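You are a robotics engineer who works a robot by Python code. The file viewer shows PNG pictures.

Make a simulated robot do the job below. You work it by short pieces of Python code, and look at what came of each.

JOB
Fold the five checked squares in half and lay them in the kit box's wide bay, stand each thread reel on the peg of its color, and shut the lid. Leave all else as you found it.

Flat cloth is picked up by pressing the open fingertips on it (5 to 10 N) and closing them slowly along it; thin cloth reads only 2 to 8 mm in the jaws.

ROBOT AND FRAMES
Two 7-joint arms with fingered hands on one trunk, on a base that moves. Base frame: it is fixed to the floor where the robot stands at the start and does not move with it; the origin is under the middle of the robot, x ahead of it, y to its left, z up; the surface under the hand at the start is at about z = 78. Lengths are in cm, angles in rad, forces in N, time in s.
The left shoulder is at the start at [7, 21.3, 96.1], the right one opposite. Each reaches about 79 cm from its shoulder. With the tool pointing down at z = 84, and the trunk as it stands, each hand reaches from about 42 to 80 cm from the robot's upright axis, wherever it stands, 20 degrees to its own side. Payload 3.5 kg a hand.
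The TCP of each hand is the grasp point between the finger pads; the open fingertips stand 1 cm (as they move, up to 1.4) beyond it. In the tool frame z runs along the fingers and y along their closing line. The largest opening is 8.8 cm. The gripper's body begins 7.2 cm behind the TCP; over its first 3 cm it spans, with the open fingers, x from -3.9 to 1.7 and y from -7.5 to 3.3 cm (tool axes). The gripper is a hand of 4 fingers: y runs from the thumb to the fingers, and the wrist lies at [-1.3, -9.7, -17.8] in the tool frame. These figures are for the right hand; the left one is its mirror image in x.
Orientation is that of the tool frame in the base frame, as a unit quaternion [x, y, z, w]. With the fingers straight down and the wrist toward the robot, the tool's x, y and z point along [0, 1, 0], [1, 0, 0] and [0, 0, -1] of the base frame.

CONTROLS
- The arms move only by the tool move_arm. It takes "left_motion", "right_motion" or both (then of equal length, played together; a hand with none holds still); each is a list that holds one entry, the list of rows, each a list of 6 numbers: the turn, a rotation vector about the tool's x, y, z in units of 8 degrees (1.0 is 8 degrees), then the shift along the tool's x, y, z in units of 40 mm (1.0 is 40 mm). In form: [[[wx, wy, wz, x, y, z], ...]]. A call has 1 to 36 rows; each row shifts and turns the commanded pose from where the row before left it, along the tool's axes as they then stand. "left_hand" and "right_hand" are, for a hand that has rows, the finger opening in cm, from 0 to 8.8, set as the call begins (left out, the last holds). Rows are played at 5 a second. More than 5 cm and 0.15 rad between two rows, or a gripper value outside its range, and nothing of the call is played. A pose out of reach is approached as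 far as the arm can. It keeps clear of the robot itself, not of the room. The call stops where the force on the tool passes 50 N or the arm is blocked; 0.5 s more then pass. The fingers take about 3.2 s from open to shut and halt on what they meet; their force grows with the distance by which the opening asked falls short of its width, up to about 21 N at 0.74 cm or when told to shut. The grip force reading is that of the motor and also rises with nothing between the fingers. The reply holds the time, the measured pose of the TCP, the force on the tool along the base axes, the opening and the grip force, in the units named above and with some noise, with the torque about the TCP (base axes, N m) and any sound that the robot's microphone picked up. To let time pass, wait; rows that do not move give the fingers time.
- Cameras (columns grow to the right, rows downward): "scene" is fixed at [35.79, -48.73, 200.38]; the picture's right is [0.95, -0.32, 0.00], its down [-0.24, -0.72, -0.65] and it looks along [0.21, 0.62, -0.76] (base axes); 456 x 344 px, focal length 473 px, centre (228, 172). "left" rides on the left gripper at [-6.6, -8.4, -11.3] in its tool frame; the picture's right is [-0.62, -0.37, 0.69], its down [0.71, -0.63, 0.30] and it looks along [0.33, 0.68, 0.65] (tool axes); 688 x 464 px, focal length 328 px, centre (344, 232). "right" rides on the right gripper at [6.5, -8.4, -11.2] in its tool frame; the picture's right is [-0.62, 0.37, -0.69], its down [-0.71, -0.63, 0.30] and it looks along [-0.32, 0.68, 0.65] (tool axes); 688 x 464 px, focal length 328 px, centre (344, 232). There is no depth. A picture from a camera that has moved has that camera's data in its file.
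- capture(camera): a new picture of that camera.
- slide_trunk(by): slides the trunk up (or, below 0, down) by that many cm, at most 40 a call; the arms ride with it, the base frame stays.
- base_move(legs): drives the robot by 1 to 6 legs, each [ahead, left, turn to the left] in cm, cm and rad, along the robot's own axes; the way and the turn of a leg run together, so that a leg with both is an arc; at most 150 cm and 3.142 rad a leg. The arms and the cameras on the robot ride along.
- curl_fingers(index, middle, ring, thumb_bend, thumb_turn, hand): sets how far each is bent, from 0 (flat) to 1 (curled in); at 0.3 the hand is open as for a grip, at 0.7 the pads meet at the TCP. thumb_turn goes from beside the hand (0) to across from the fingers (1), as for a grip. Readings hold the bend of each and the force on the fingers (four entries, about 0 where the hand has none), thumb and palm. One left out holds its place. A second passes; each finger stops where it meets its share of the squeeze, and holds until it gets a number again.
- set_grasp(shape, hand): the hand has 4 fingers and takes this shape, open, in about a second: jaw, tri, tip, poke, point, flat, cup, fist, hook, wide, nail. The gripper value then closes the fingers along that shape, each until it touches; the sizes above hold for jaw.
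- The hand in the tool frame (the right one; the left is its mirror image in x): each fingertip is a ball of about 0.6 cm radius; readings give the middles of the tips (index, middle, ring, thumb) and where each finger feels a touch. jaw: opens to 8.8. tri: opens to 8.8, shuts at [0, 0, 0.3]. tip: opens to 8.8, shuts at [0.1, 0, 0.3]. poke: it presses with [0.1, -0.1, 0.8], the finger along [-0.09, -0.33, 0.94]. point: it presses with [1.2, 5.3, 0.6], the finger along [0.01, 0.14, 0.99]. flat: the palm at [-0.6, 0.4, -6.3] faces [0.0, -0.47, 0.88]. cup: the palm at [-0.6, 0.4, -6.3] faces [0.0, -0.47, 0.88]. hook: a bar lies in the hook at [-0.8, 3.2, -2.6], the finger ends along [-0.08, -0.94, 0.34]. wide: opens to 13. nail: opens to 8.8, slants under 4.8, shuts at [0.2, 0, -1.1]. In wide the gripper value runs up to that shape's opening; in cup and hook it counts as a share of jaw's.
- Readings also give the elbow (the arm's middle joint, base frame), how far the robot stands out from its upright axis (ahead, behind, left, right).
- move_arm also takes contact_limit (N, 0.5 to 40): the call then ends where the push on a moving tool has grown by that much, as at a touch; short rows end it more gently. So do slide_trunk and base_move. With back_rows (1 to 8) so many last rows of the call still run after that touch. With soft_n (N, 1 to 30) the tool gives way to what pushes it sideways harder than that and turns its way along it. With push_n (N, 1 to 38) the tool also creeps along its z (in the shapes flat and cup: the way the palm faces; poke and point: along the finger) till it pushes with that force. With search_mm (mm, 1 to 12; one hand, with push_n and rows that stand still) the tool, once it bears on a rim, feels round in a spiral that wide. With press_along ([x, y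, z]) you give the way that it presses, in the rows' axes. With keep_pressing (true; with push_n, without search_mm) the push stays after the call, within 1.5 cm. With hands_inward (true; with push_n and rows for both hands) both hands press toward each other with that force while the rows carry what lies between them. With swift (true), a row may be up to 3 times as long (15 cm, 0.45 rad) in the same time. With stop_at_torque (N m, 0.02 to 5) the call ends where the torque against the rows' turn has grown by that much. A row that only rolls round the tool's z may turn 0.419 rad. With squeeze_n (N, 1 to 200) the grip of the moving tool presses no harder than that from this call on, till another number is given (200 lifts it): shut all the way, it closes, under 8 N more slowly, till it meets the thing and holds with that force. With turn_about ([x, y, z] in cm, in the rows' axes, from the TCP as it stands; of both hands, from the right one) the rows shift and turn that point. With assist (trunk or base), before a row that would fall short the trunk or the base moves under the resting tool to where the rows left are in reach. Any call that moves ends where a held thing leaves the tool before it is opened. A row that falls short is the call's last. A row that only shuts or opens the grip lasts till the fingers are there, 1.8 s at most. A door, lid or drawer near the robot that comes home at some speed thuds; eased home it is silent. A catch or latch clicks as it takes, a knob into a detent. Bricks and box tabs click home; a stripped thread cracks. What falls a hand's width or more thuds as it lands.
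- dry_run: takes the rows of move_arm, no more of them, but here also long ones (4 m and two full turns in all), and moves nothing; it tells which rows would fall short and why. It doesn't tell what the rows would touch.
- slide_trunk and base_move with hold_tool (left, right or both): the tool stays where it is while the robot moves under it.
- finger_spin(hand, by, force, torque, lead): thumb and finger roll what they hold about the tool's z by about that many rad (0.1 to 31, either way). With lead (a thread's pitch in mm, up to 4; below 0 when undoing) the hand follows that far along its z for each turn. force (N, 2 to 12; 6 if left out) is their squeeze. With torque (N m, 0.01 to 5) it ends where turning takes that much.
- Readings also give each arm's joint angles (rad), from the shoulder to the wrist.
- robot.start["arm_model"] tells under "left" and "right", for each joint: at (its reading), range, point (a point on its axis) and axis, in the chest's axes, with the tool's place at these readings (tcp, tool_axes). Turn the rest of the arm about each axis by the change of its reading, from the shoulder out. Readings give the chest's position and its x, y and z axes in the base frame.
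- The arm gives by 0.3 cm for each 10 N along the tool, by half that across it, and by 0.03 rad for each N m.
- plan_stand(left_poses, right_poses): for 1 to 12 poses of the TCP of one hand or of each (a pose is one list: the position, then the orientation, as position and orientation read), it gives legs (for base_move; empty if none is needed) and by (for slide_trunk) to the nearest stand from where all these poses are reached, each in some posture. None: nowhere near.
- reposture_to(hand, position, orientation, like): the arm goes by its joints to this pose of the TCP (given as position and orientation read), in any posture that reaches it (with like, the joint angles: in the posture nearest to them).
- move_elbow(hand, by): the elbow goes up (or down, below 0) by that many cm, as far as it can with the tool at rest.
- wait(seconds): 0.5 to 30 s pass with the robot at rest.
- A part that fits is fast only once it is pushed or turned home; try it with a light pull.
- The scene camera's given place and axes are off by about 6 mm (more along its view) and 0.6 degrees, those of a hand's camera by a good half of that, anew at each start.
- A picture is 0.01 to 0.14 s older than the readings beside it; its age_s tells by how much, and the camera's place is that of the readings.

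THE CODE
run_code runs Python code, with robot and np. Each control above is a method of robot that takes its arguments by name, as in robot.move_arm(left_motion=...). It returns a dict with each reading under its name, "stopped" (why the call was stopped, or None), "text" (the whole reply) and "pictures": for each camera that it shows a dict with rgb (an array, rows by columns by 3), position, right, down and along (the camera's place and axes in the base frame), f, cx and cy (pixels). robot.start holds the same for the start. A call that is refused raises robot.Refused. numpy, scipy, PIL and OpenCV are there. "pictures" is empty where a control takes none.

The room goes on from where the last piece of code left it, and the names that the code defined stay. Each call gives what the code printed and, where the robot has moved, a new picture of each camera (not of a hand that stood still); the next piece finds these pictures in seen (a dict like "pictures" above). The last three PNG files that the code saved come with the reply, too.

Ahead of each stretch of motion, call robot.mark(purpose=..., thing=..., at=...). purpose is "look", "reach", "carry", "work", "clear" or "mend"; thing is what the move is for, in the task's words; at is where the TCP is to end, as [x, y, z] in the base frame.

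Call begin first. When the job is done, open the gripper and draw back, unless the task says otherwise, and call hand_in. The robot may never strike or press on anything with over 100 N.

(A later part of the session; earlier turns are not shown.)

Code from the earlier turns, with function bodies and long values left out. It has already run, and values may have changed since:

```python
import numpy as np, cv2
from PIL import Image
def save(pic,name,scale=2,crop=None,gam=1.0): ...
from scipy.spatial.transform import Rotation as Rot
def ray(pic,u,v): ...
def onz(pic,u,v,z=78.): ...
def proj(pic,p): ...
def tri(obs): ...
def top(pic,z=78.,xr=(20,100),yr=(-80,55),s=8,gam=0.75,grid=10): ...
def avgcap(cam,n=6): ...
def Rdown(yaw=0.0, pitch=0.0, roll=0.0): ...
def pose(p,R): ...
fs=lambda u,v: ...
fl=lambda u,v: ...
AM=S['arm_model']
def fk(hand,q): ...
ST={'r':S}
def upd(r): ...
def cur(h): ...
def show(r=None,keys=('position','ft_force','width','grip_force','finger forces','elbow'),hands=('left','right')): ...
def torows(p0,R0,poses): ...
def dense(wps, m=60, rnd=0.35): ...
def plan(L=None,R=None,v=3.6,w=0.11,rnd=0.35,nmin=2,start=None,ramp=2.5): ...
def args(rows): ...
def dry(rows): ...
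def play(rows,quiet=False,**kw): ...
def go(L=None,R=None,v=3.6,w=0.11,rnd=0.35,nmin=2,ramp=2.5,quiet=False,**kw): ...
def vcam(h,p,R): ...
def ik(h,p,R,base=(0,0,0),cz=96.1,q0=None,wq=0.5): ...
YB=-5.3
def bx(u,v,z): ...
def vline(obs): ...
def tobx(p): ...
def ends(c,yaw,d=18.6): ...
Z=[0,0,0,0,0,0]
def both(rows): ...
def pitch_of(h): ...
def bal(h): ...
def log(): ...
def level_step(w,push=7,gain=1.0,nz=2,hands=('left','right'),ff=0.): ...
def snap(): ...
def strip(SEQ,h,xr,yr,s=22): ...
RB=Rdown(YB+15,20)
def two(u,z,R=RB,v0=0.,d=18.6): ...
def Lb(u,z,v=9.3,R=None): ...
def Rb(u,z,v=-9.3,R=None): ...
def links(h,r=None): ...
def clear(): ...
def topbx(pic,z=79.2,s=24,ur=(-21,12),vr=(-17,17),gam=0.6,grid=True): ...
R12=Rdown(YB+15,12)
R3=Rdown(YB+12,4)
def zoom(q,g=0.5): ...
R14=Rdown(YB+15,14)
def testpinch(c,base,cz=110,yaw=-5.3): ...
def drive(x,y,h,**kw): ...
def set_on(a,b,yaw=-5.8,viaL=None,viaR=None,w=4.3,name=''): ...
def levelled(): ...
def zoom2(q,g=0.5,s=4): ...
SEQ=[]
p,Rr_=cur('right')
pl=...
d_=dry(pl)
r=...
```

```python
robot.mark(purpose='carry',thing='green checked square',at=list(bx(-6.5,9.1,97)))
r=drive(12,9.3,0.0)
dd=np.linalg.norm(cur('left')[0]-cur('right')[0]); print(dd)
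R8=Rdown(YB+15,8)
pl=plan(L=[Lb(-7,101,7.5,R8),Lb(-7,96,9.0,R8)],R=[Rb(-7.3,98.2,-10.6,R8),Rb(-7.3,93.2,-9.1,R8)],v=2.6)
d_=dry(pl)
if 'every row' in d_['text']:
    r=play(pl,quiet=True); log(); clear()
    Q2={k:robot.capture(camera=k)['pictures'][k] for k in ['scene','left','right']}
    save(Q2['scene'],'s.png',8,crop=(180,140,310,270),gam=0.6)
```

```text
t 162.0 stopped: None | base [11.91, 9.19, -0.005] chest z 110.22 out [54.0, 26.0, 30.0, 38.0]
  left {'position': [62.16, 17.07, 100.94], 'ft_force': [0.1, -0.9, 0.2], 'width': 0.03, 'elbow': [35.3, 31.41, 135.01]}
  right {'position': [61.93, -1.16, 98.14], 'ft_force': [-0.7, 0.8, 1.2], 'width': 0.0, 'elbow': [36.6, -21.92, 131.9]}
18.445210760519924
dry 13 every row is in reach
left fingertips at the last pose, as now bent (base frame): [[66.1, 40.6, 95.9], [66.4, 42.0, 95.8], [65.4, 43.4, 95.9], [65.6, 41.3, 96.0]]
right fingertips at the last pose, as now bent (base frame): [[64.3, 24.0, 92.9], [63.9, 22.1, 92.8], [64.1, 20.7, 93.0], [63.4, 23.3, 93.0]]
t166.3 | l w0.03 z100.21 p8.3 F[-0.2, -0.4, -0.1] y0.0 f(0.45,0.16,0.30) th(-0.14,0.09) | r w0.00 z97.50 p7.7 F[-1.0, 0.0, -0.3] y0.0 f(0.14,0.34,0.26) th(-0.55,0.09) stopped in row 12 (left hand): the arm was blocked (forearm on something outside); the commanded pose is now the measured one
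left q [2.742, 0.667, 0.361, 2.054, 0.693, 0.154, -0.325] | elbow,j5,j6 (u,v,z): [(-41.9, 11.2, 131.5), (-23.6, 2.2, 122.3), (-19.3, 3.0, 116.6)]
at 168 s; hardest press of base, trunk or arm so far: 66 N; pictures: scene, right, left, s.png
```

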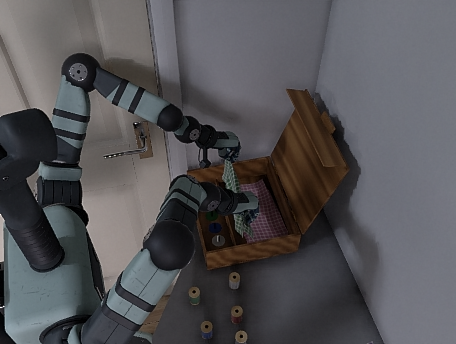

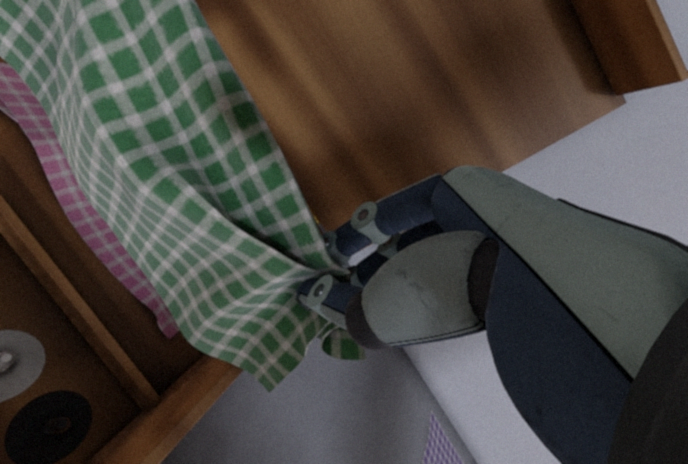

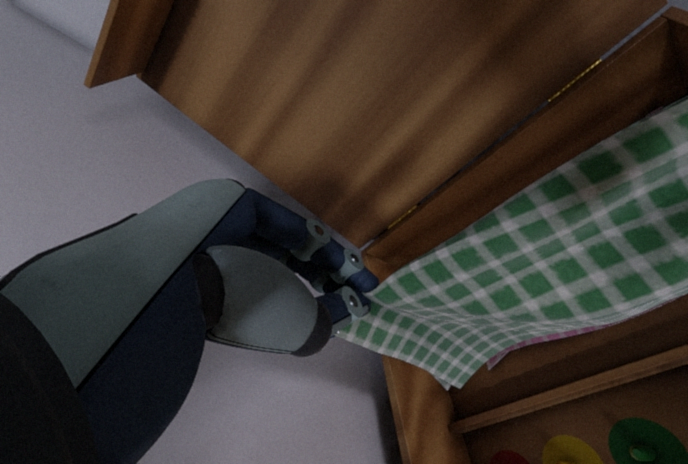

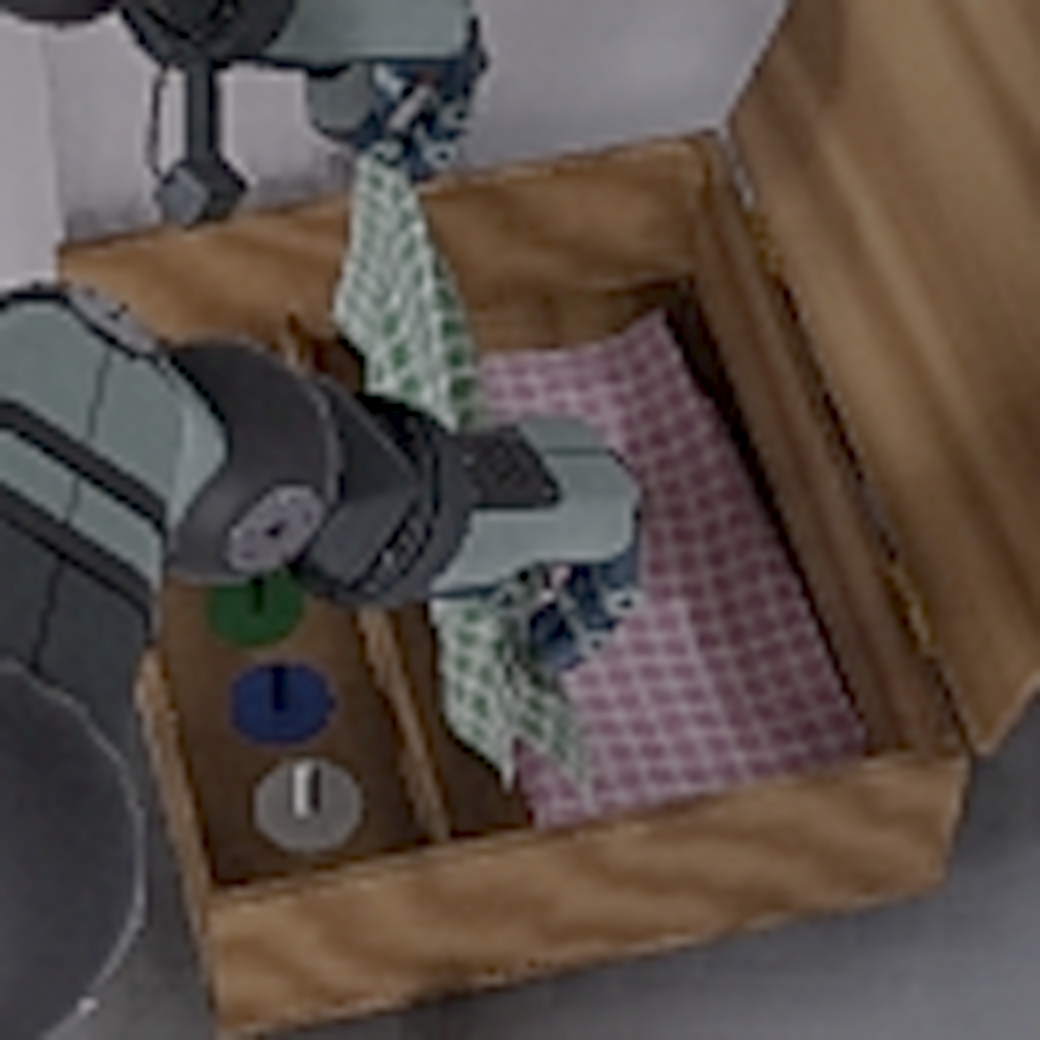

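```python
robot.mark(purpose='mend',thing='left elbow clear of the door',at=list(cur('left')[0]))
r=upd(robot.move_elbow(hand='left',by=5)); show(r); clear(); print(r['right_joint angles'])
```

```text
t 169.6 stopped: None | base [12.07, 8.93, -0.004] chest z 110.32 out [57.0, 26.0, 36.0, 28.0]
  left {'position': [65.59, 37.52, 100.21], 'ft_force': [0.3, -0.1, 0.3], 'width': 0.03, 'grip_force': 21.5, 'finger forces': [0.0, 0.0, 0.0, 0.1, 0.0, 0.1], 'elbow': [31.21, 38.69, 136.1]}
  right {'position': [63.75, 19.89, 97.4], 'ft_force': [-0.5, 0.0, 0.9], 'width': 0.0, 'grip_force': 21.1, 'finger forces': [0.0, 0.0, 0.0, 0.0, 0.0, 0.1], 'elbow': [39.9, -3.0, 128.98]}
  >> ['the left forearm leant on something, up to 53 N', 'hardest press of base, trunk or arm so far: 66 N', 'stops so far: 1']
left q [2.81, 0.293, 0.012, 2.07, 0.257, 0.091, -0.141] | elbow,j5,j6 (u,v,z): [(-41.2, 3.6, 136.1), (-23.8, 2.4, 122.1), (-19.3, 3.5, 116.5)]
[2.351, -0.246, 1.011, 1.581, 0.894, 0.028, 0.129]
at 170 s; hardest press of base, trunk or arm so far: 66 N; pictures: scene, right, left
```

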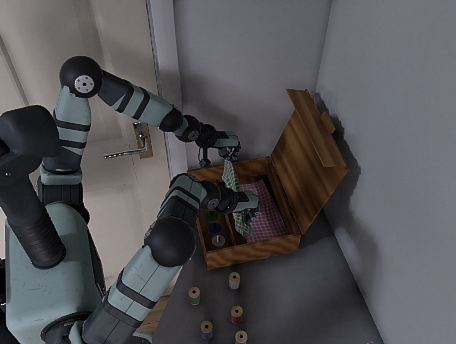

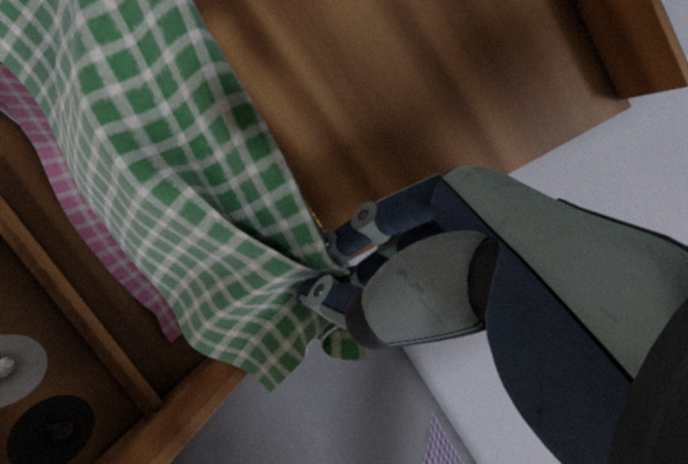

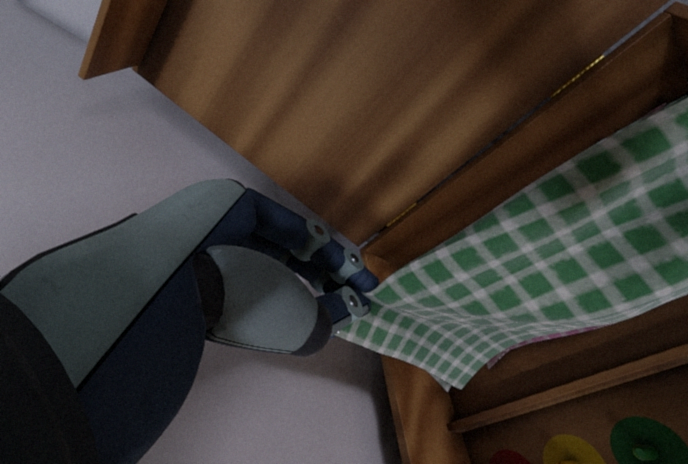

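```python
def rows2poses(p,R,rows):
    out=[]
    for x in rows:
        p=p+R@np.array(x[3:])*4; R=R@Rot.from_rotvec(np.array(x[:3])*np.radians(8)).as_matrix(); out.append((p,R))
    return out
def simarm(h,q,poses,A=None,o=None,W=None):
    r=ST['r']; A=np.array(r['chest axes']).T if A is None else A; o=np.array(r['chest position']) if o is None else o
    q=np.array(q,float); rg=np.array(AM[h]['range']); out=[]; W=np.ones(7) if W is None else np.array(W,float)
    for p,R in poses:
        pl_=A.T@(p-o); Rl=A.T@R
        for it in range(4):
            t,Rr,pts,ax=fk(h,q); e=np.r_[(pl_-t)/30,Rot.from_matrix(Rl@Rr.T).as_rotvec()]
            J=np.vstack([np.cross(ax,t-pts).T/30,ax.T]); Wi=W.copy()
            for k in range(2):
                dq=Wi*(J.T@np.linalg.solve((J*Wi)@J.T+1e-5*np.eye(6),e))
                bad=((q+dq<rg[:,0]+0.14)&(dq<0))|((q+dq>rg[:,1]-0.1)&(dq>0))
                if not bad.any(): break
                Wi[bad]=1e-4
            q=q+dq*(0.6 if it<2 else 1)
        t,Rr,pts,ax=fk(h,q); out.append((q.copy(),pts@A.T+o))
    return out
def pred(rows,h='left'):
    o=simarm(h,ST['r'][h+'_joint angles'],rows2poses(*cur(h),rows[h]))
    v=np.array([[tobx(p[i])[1] for i in (3,4,5)] for q,p in o]); print('pred max v elbow,j5,j6',v.max(0),'end q',o[-1][0].round(2)); return v.max(0)
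T=[([2.169,0.449,-0.003,1.936,-0.056,0.777,-0.363],[Lb(-4.3,81.6),Lb(-7,85),Lb(-6,90,8),Lb(-2,97,4)]),
([2.599,0.258,0.112,2.028,0.29,0.44,-0.04],[Lb(-2,97,4),Lb(-0.5,90,8.8,R12),Lb(-0.3,82.3,9.0,R12)]),
([2.161,0.36,0.045,1.728,0.073,0.45,-0.22],[Lb(-0.3,82.3,9.0,R12),Lb(3.7,80.5,9,R12),Lb(-4.2,83.2,9,Rdown(YB+12,3))]),
([2.274,0.382,-0.012,1.812,0.063,0.269,-0.284],[Lb(-4.2,83.2,9,Rdown(YB+12,3)),Lb(-4.8,80.3,9,R3),Lb(-6.5,94.5,9.2,R8)]),
([2.655,0.354,-0.068,2.021,0.155,0.206,-0.208],[Lb(-6.5,94.5,9.2,R8),Lb(-8.4,92.8,9.1,R8),Lb(-1.5,87.5,9.1,R14),Lb(4.3,81.6,9.1,RB)]),
([2.032,0.314,0.068,1.571,0.042,0.546,-0.192],[Lb(4.3,81.6,9.1,RB),Lb(4,87,8.7),Lb(1,94,6),Lb(-7,100,-2,Rdown(YB,5))]),
([2.789,0.265,0.157,2.07,0.206,0.009,-0.23],None)]
for i in range(6):
    q,W_=T[i]; rows=plan(L=W_[1:],v=1.5,start={'left':W_[0]})
    o=simarm('left',q,rows2poses(*W_[0],rows['left'])); print(o[-1][0].round(2),'vs',T[i+1][0])
```

```text
[ 2.59  0.27  0.1   2.02  0.28  0.45 -0.06] vs [2.599, 0.258, 0.112, 2.028, 0.29, 0.44, -0.04]
[ 2.15  0.37  0.04  1.71  0.08  0.44 -0.22] vs [2.161, 0.36, 0.045, 1.728, 0.073, 0.45, -0.22]
[ 2.26  0.4  -0.02  1.8   0.06  0.26 -0.28] vs [2.274, 0.382, -0.012, 1.812, 0.063, 0.269, -0.284]
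[ 2.65  0.37 -0.08  2.01  0.15  0.21 -0.22] vs [2.655, 0.354, -0.068, 2.021, 0.155, 0.206, -0.208]
[ 2.02  0.33  0.07  1.55  0.04  0.54 -0.2 ] vs [2.032, 0.314, 0.068, 1.571, 0.042, 0.546, -0.192]
[ 2.78  0.26  0.13  2.06  0.18  0.01 -0.23] vs [2.789, 0.265, 0.157, 2.07, 0.206, 0.009, -0.23]
at 170 s; hardest press of base, trunk or arm so far: 66 N; pictures: none, as the robot has not moved
```

```python
def safe(rows,lim=(8.5,10.0,10.3)):
    d_=robot.dry_run(**args(rows))
    if 'every row' not in d_['text']: print(d_['text']); return False
    if 'left' in rows:
        v=pred(rows)
        if (v>np.array(lim)).any(): print('TOO NEAR THE WALL'); return False
    return True
R12=Rdown(YB+15,12)
pl=plan(L=[Lb(-7.2,96,8.9,R8),Lb(-8.2,92.4,8.9,R8),Lb(-6.8,90.3,8.9,R8),Lb(-2,87.3,8.9,R12),Lb(3.0,82.9,8.9,R12)],
        R=[Rb(-7.4,93.2,-9.2,R8),Rb(-8.2,89.2,-9.2,R8),Rb(-7,87.3,-9.2,R8),Rb(-3.5,85,-9.2,R12),Rb(0.2,82.3,-9.2,R12)],v=1.2)
if safe(pl):
    robot.mark(purpose='carry',thing='green checked square',at=list(bx(3,8.9,82.9)))
    r=play(pl,quiet=True); log(); clear()
    Q3={k:robot.capture(camera=k)['pictures'][k] for k in ['scene','left','right']}
    Image.fromarray(np.hstack([topbx(Q3[k],s=16,z=79.6) for k in ['scene','left','right']])).save('a.png')
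```

```text
pred max v elbow,j5,j6 [7.5 6.7 7. ] end q [ 2.1   0.34  0.09  1.57  0.11  0.34 -0.2 ]
t178.8 | l w0.03 z82.91 p11.8 F[0.1, -0.5, 0.6] y0.0 f(0.45,0.16,0.30) th(-0.14,0.09) | r w0.00 z82.38 p11.7 F[-0.5, 0.5, 1.1] y0.0 f(0.14,0.34,0.26) th(-0.55,0.09) 
left q [2.119, 0.342, 0.08, 1.593, 0.113, 0.351, -0.194] | elbow,j5,j6 (u,v,z): [(-27.8, 5.8, 122.2), (-13.9, 6.1, 104.8), (-10.3, 6.5, 98.5)]
at 180 s; hardest press of base, trunk or arm so far: 66 N; pictures: scene, right, left, a.png
```

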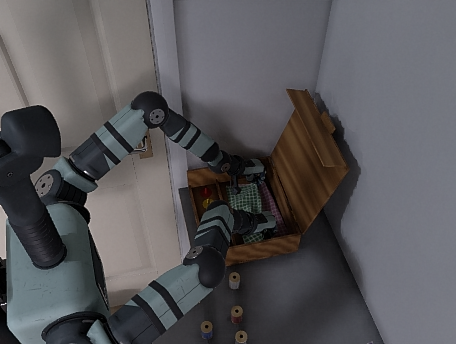

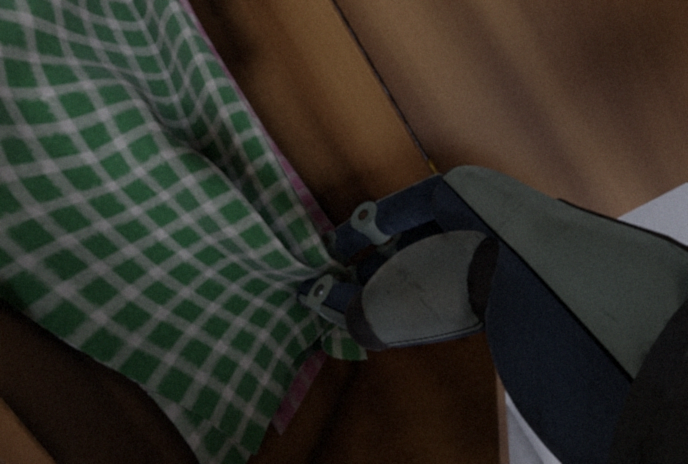

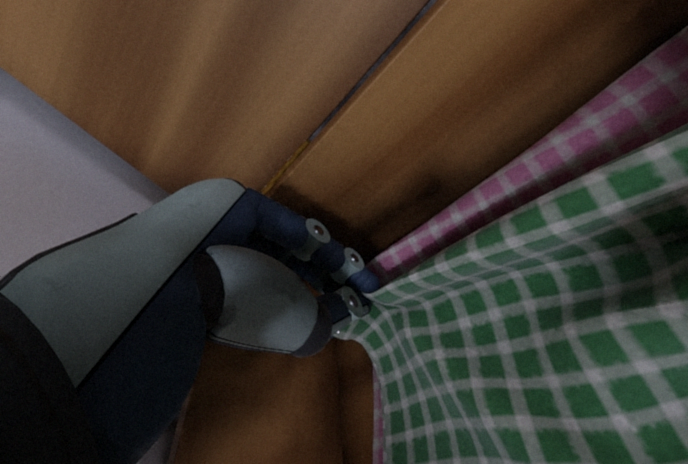

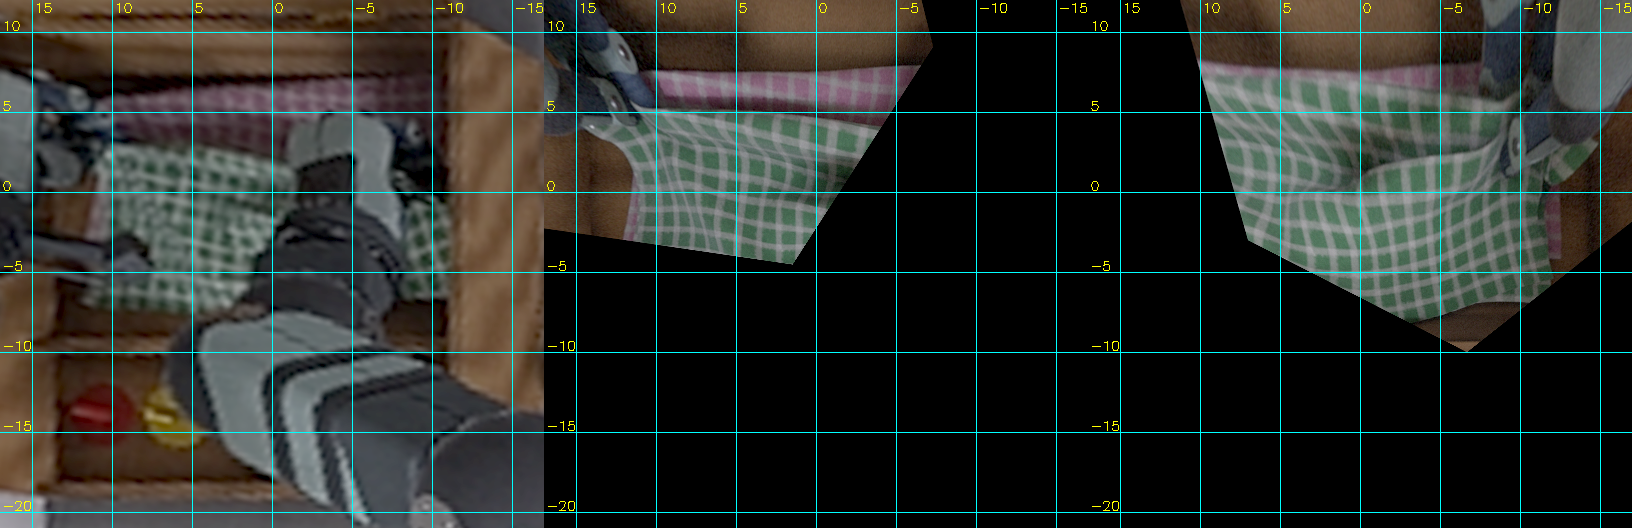

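```python
robot.mark(purpose='clear',thing='green checked square',at=list(bx(-3,-2,99)))
r=go(L=[Lb(3.2,83.2,8.8,R12)],R=[Rb(1.6,82.7,-9.2,R12)],v=0.25,ramp=0,nmin=6,quiet=True,left_hand=2.2,right_hand=3.0); log()
pl=plan(L=[Lb(3.2,87.5,8.7,R12),Lb(1,94,6,R12),Lb(-5,99,-3,Rdown(YB,5))],R=[Rb(3.0,87,-9.2,R12),Rb(1,94,-14,R12),Rb(-4,99,-30,Rdown(YB,5))],v=2.6)
if safe(pl):
    r=play(pl,quiet=True); log(); clear()
    Q4={k:avgcap(k,4) for k in ['scene','left','right']}
    Image.fromarray(np.hstack([topbx(Q4[k],s=20,ur=(-13,11),z=79.8) for k in ['scene','left']])).save('a.png')
    save(Q4['left'],'l.png',3,crop=(340,100,688,464),gam=0.55)
```

```text
t182.2 | l w2.24 z83.32 p11.8 F[0.2, -0.1, 0.4] y0.0 f(1.73,0.27,0.23) th(-1.78,0.29) | r w3.17 z82.69 p12.3 F[-0.7, 0.5, 1.0] y0.0 f(2.21,0.29,0.29) th(-2.22,0.21) 
pred max v elbow,j5,j6 [5.7 6.  6.6] end q [ 2.71  0.25  0.18  2.    0.21  0.01 -0.22]
t185.5 | l w2.24 z98.91 p5.4 F[0.2, -0.1, 0.5] y0.0 f(1.73,0.27,0.23) th(-1.78,0.29) | r w3.17 z99.08 p5.0 F[-0.3, 0.1, 0.8] y0.0 f(2.21,0.29,0.29) th(-2.22,0.21) 
left q [2.714, 0.248, 0.175, 2.011, 0.206, 0.028, -0.211] | elbow,j5,j6 (u,v,z): [(-38.4, 2.0, 135.2), (-21.4, -1.9, 121.3), (-16.6, -1.9, 115.9)]
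at 185 s; hardest press of base, trunk or arm so far: 66 N; pictures: scene, right, left, a.png, l.png
```

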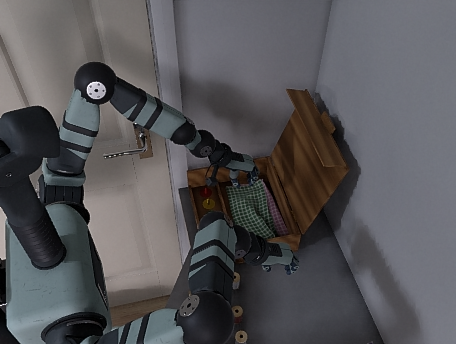

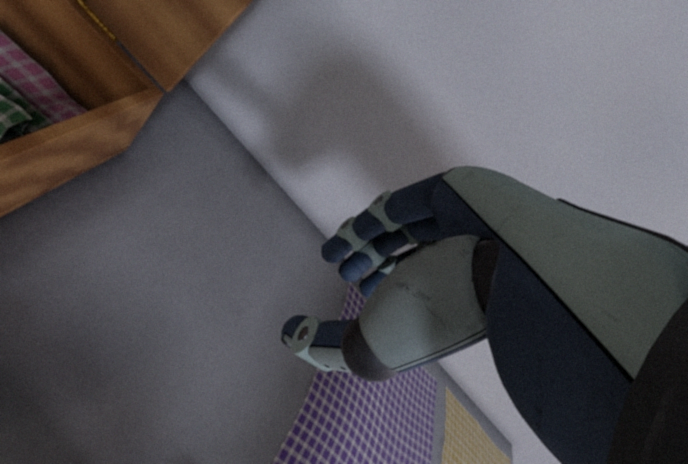

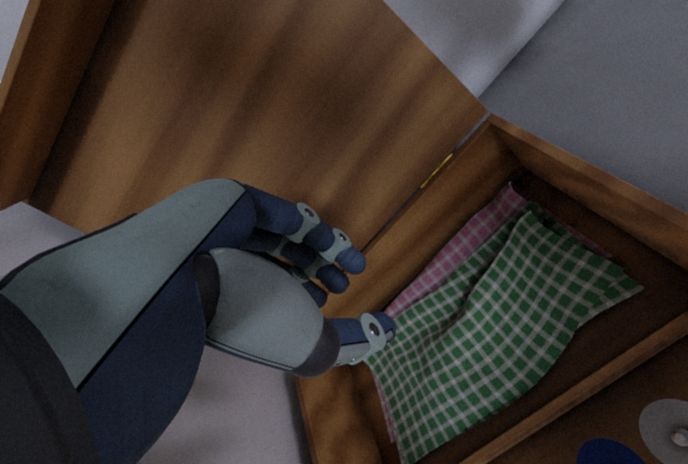

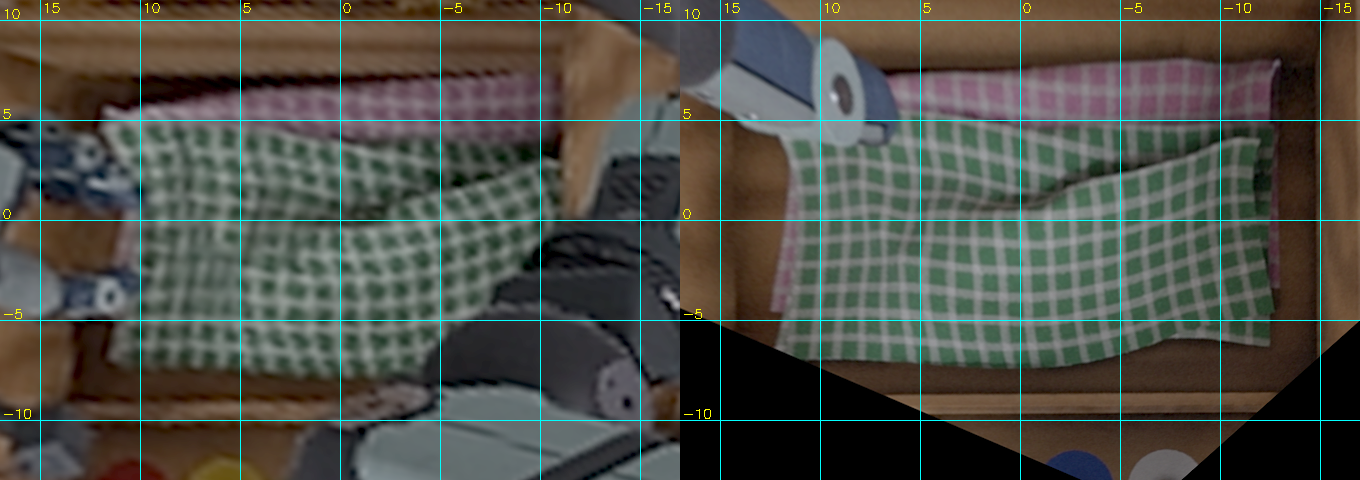

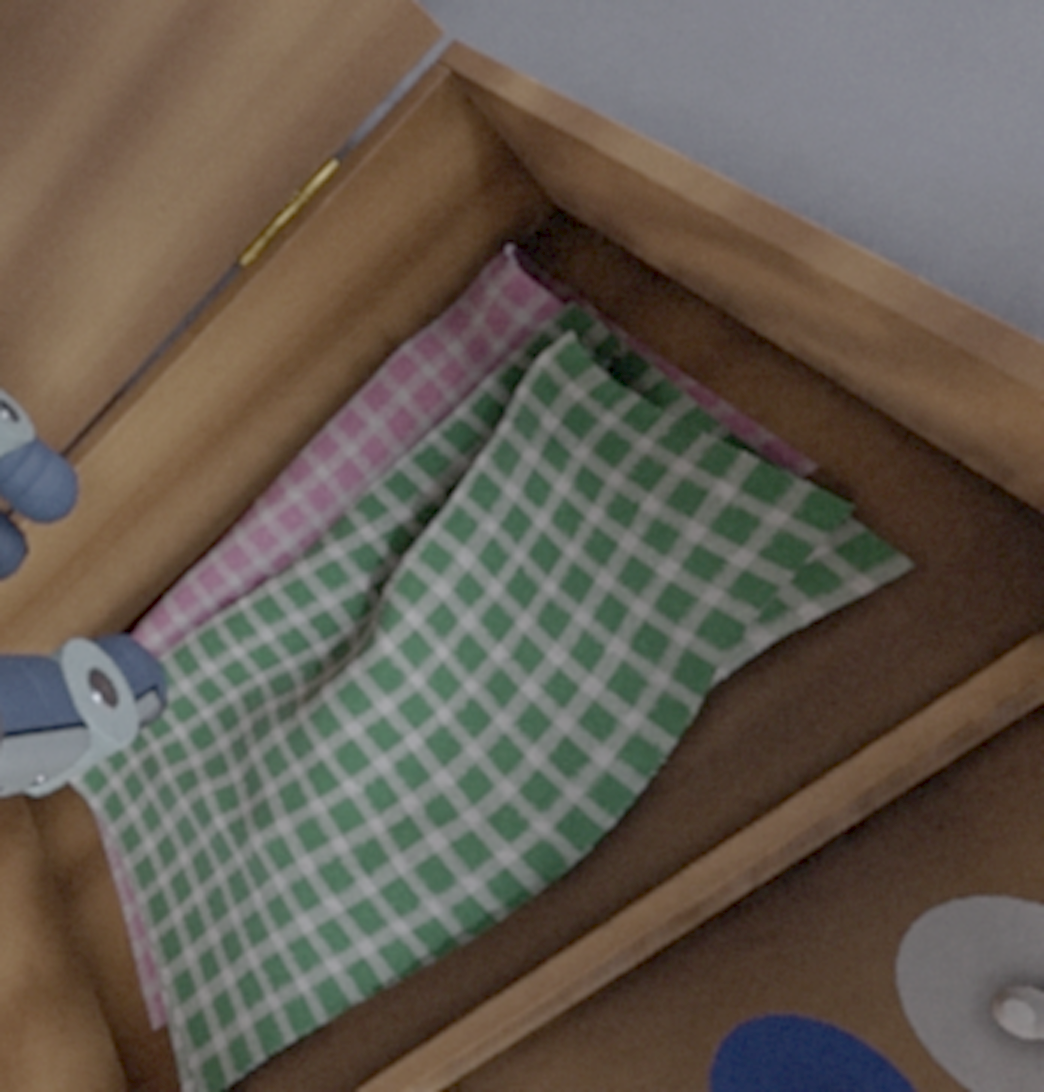

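```python
robot.mark(purpose='reach',thing='purple checked square',at=[74.3,-17.8,88])
r=drive(9,-18,-0.1)
Q5={k:avgcap(k,3) for k in ['left','right']}
kw=dict(z=78.3,s=16,xr=(56,91),yr=(-44,-9),grid=5,gam=0.6)
Image.fromarray(np.hstack([top(Q5['left'],**kw),top(Q5['right'],**kw)])).save('b.png')
```

```text
t 187.5 stopped: None | base [8.63, -17.46, -0.102] chest z 110.28 out [59.0, 26.0, 34.0, 33.0]
  left {'position': [65.04, -2.8, 98.89], 'ft_force': [0.3, -0.2, 0.3], 'width': 2.24, 'elbow': [33.0, 8.11, 135.21]}
  right {'position': [61.21, -29.53, 99.07], 'ft_force': [-0.7, 0.4, 0.7], 'width': 3.17, 'elbow': [35.99, -47.41, 128.0]}
  >> ['hardest press of base, trunk or arm so far: 66 N', 'stops so far: 1']
at 188 s; hardest press of base, trunk or arm so far: 66 N; pictures: scene, right, left, b.png
```

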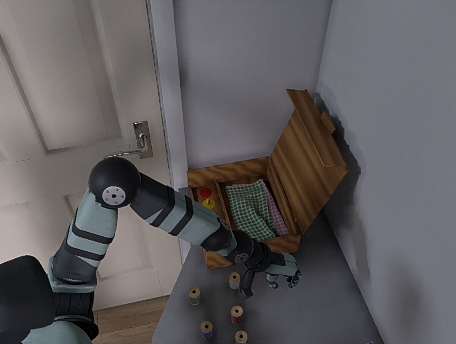

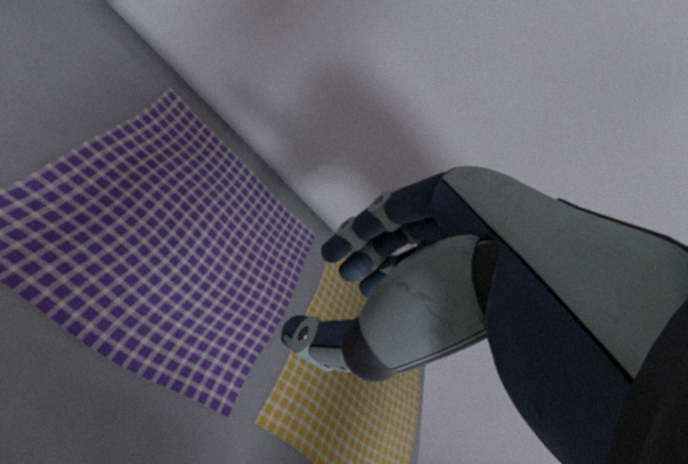

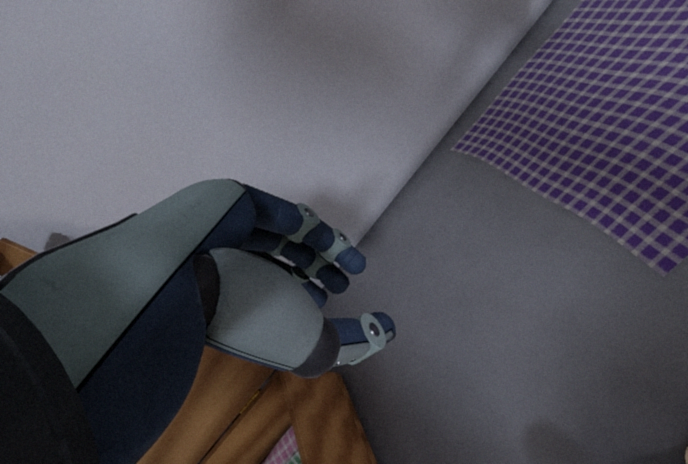

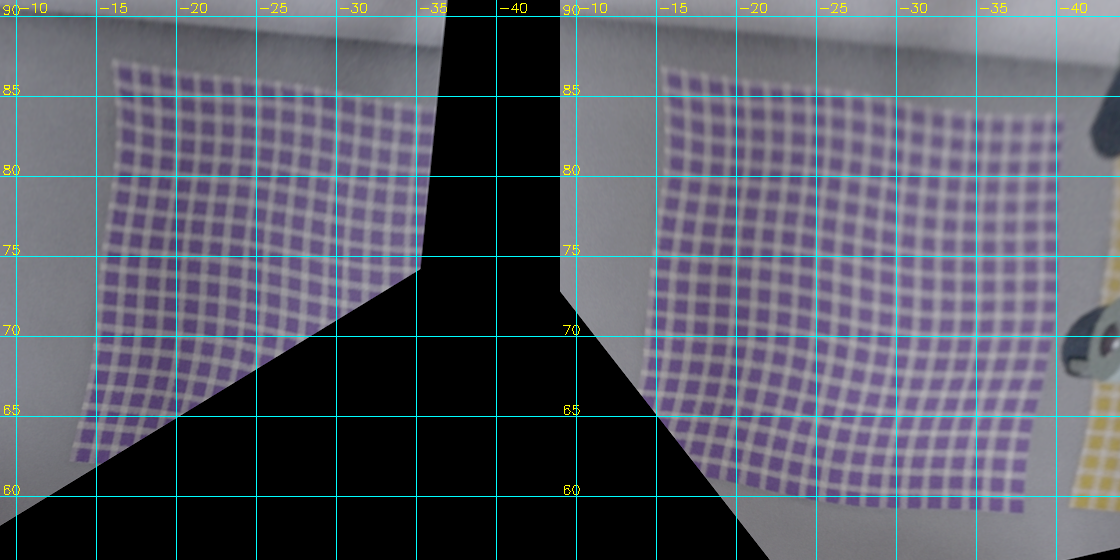

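```python
def set_on(a,b,yaw=-6.3,w=6.5,name='',pL=1.0,pR=0.6,zv=87):
    RL,RR=Rdown(yaw,pL),Rdown(yaw,pR)
    pl=plan(L=[([*a,zv],RL),([*a,79.9],RL)],R=[([*b,zv],RR),([*b,79.9],RR)])
    if not safe(pl): return False
    robot.mark(purpose='reach',thing=name,at=[*map(float,a),79.3])
    r=play(pl,left_hand=w,right_hand=w,quiet=True); log()
    if r['stopped']: return False
    upd(robot.move_arm(**both([Z]*5),push_n=8)); log()
    return True
def levelled(f=0.65): return all(abs(bal(h)[0])<f*(ST['r'][h+'_width']/2+0.6) and bal(h)[1]>4 for h in ('left','right'))
a,b=np.array([74.2,-18.4]),np.array([71.7,-36.8])
if set_on(a,b,name='purple checked square'):
    robot.mark(purpose='work',thing='purple checked square (pinch up the middle line)',at=[*a,79.3])
    for i in range(2):
        if levelled(): break
        level_step(None,push=8)
    SEQ=[];snap()
    if levelled(0.8):
        r=upd(robot.move_arm(**both([[-0.007,0,0,0,0,0]]*12+[Z]*2),push_n=8,left_hand=0,right_hand=0)); log(); snap()
        Image.fromarray(np.hstack([strip(SEQ,'left',(64,89),(-29,-14)),strip(SEQ,'right',(62,87),(-42,-27))])).save('a.png')
        Image.fromarray(zoom2(SEQ[-1])).save('b.png')
```

```text
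pred max v elbow,j5,j6 [-27.  -32.5 -33. ] end q [ 1.91 -0.19  0.31  1.19  0.35 -0.04  0.05]
t190.6 | l w6.56 z79.86 p1.1 F[0.0, 0.0, 0.3] y0.0 f(3.79,0.24,0.34) th(-3.87,0.27) | r w6.34 z79.83 p0.6 F[-0.4, -0.1, 0.3] y0.0 f(3.88,0.32,0.38) th(-3.87,0.14) 
t192.1 | l w6.46 z79.34 p1.3 F[-0.5, 0.0, 7.4] y-2.1 f(3.79,0.24,0.34) th(-3.94,0.17) | r w6.59 z79.24 p1.0 F[-0.7, -0.8, 9.4] y-0.7 f(3.88,0.32,0.24) th(-3.98,0.29) 
t195.4 | l w1.12 z79.19 p1.7 F[-2.2, -0.3, 10.0] y-1.3 f(-0.02,-0.01,0.15) th(-1.16,-0.03) | r w1.50 z79.29 p1.6 F[1.0, 0.2, 8.8] y-1.2 f(0.32,0.27,0.30) th(-3.02,0.14)
at 196 s; hardest press of base, trunk or arm so far: 66 N; pictures: scene, right, left, a.png, b.png
```

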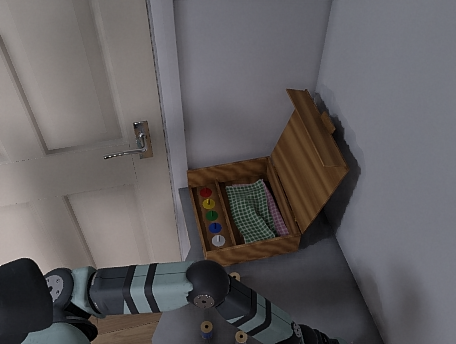

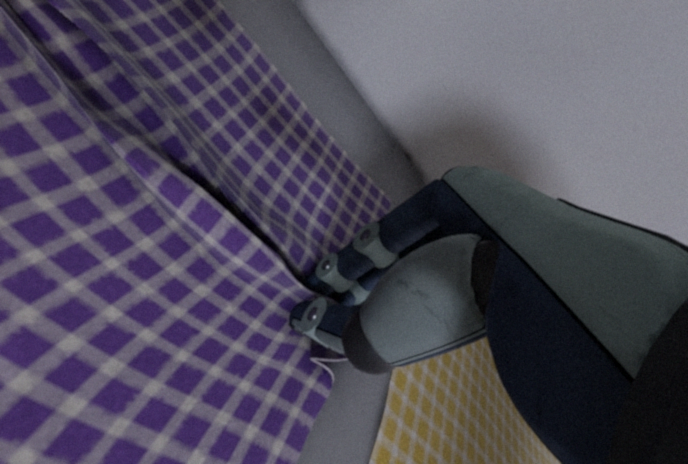

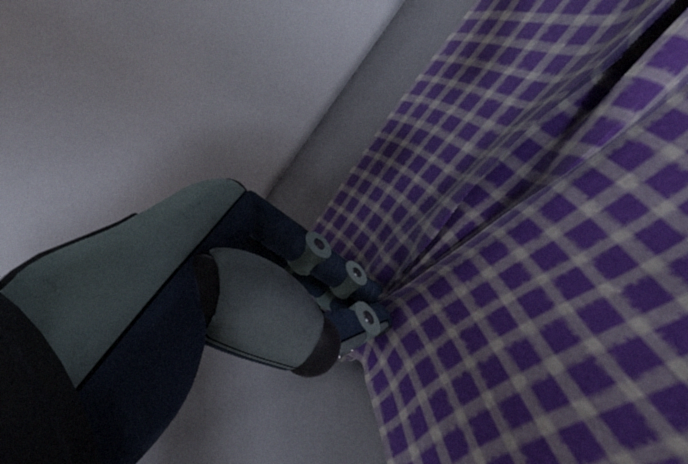

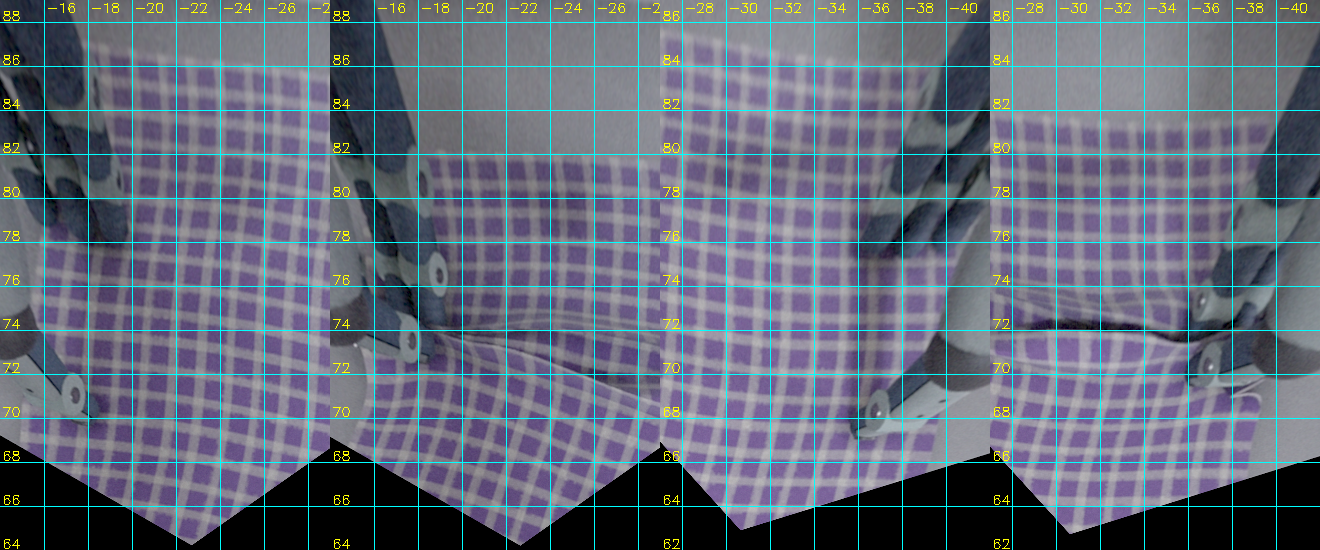

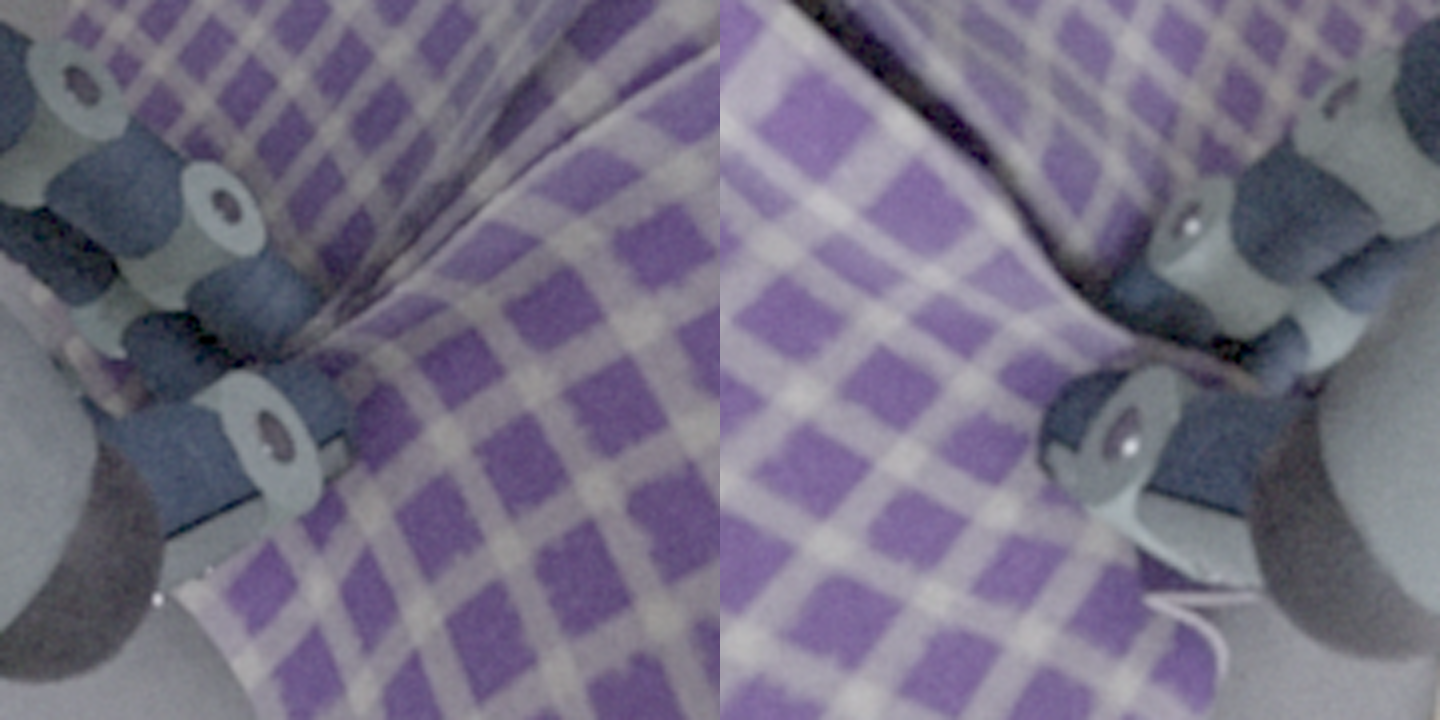

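```python
r=upd(robot.move_arm(**both([Z]*4),push_n=3)); log(); print(r['left_grip_force'],r['right_grip_force']); snap()
if not r['stopped'] and max(r['left_width'],r['right_width'])<1.0:
    (pl_,Rl),(pr_,Rr_)=cur('left'),cur('right')
    robot.mark(purpose='work',thing='purple checked square (lift so that it folds)',at=list(pl_+[0,0,4]))
    r=go(L=[(pl_+[0,0,4],Rl)],R=[(pr_+[0,0,4],Rr_)],v=1.0,quiet=True); log(); snap()
Image.fromarray(np.vstack([zoom(q) for q in SEQ[-2:]])).save('a.png')
```

```text
t197.3 | l w0.00 z79.53 p1.7 F[0.6, 0.0, 4.1] y-2.3 f(-0.34,0.22,0.39) th(-1.38,0.22) | r w0.00 z79.24 p1.3 F[-1.5, -0.1, 2.9] y0.4 f(-0.32,0.26,0.15) th(-1.41,0.18) 
21.0 21.0
t199.3 | l w0.00 z83.44 p1.7 F[0.1, -0.1, 0.2] y0.0 f(-0.20,0.24,0.17) th(-1.09,0.18) | r w0.00 z83.15 p1.4 F[-0.5, -0.1, 0.3] y0.0 f(-0.30,0.15,0.15) th(-1.19,0.21)
at 199 s; hardest press of base, trunk or arm so far: 66 N; pictures: scene, right, left, a.png
```

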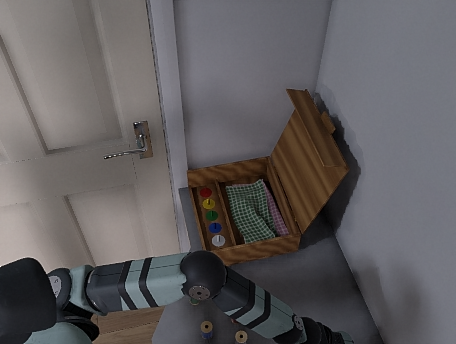

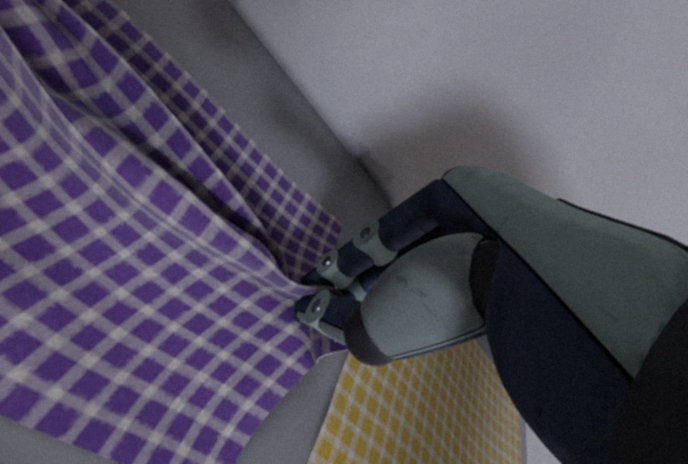

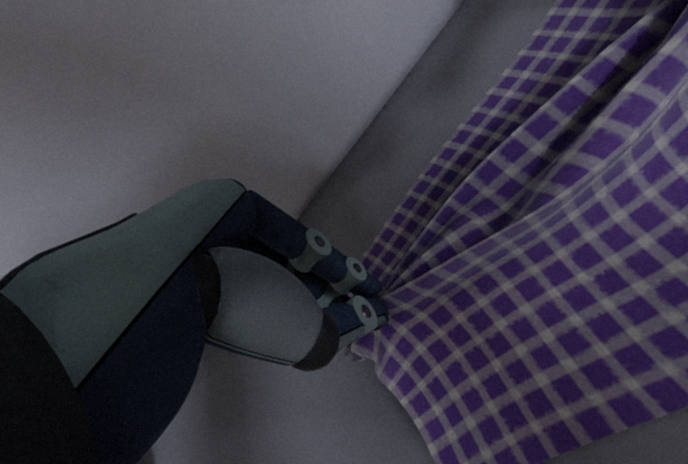

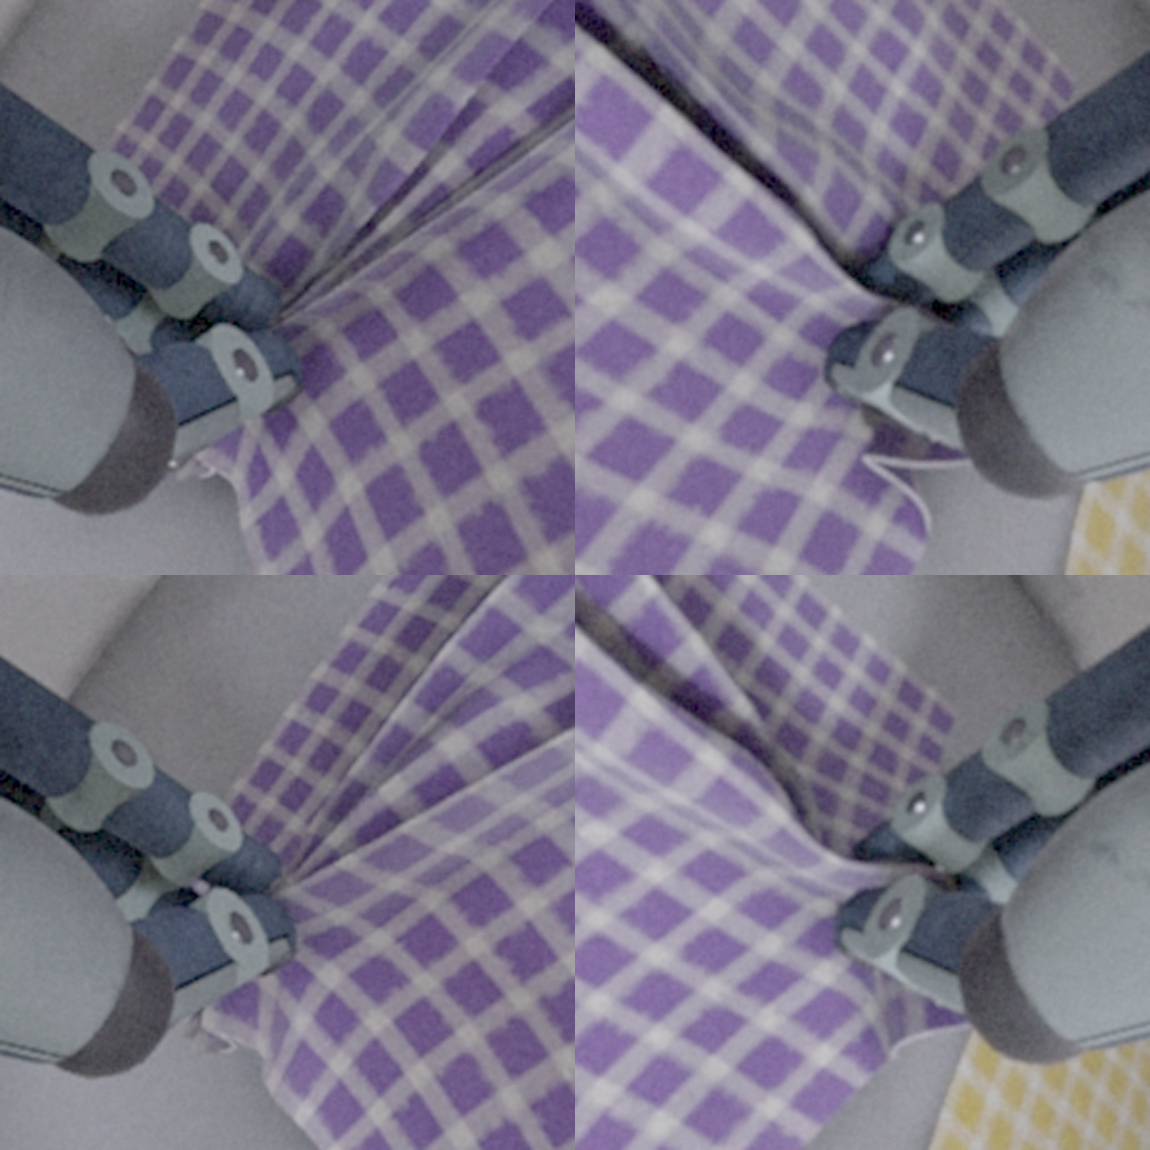

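```python
kw=dict(z=78.3,s=20,xr=(60,86),grid=2,gam=0.6)
Image.fromarray(np.hstack([top(SEQ[-1]['left'],yr=(-36,-10),**kw),top(SEQ[-1]['right'],yr=(-44,-18),**kw)])).save('a.png')
print(cur('left')[0],cur('right')[0])
robot.mark(purpose='carry',thing='purple checked square',at=[64,-6,99])
pl=plan(L=[([74,-18.4,91],Rdown(-6,3)),([65,-9,99],Rdown(3,8))],R=[([71.5,-36.8,91],Rdown(-6,3)),([62,-27.3,99],Rdown(3,8))],v=2.2)
if safe(pl):
    r=play(pl,quiet=True); log(); clear()
    Q6={k:robot.capture(camera=k)['pictures'][k] for k in ['scene','left','right']}
```

```text
[ 74.19 -18.5   83.44] [ 71.66 -36.82  83.15]
pred max v elbow,j5,j6 [-34.  -42.2 -41.4] end q [2.66 0.03 0.38 1.98 0.47 0.06 0.24]
t203.0 | l w0.00 z98.89 p7.9 F[0.3, -0.2, 0.3] y0.0 f(-0.20,0.24,0.17) th(-1.09,0.18) | r w0.00 z98.90 p7.9 F[-0.2, 0.3, 0.8] y0.0 f(-0.30,0.15,0.15) th(-1.02,0.24) 
left q [2.669, 0.024, 0.375, 1.988, 0.469, 0.059, 0.239] | elbow,j5,j6 (u,v,z): [(-35.3, -34.1, 135.3), (-20.4, -42.2, 120.7), (-15.6, -41.5, 115.3)]
at 203 s; hardest press of base, trunk or arm so far: 66 N; pictures: scene, right, left, a.png
```

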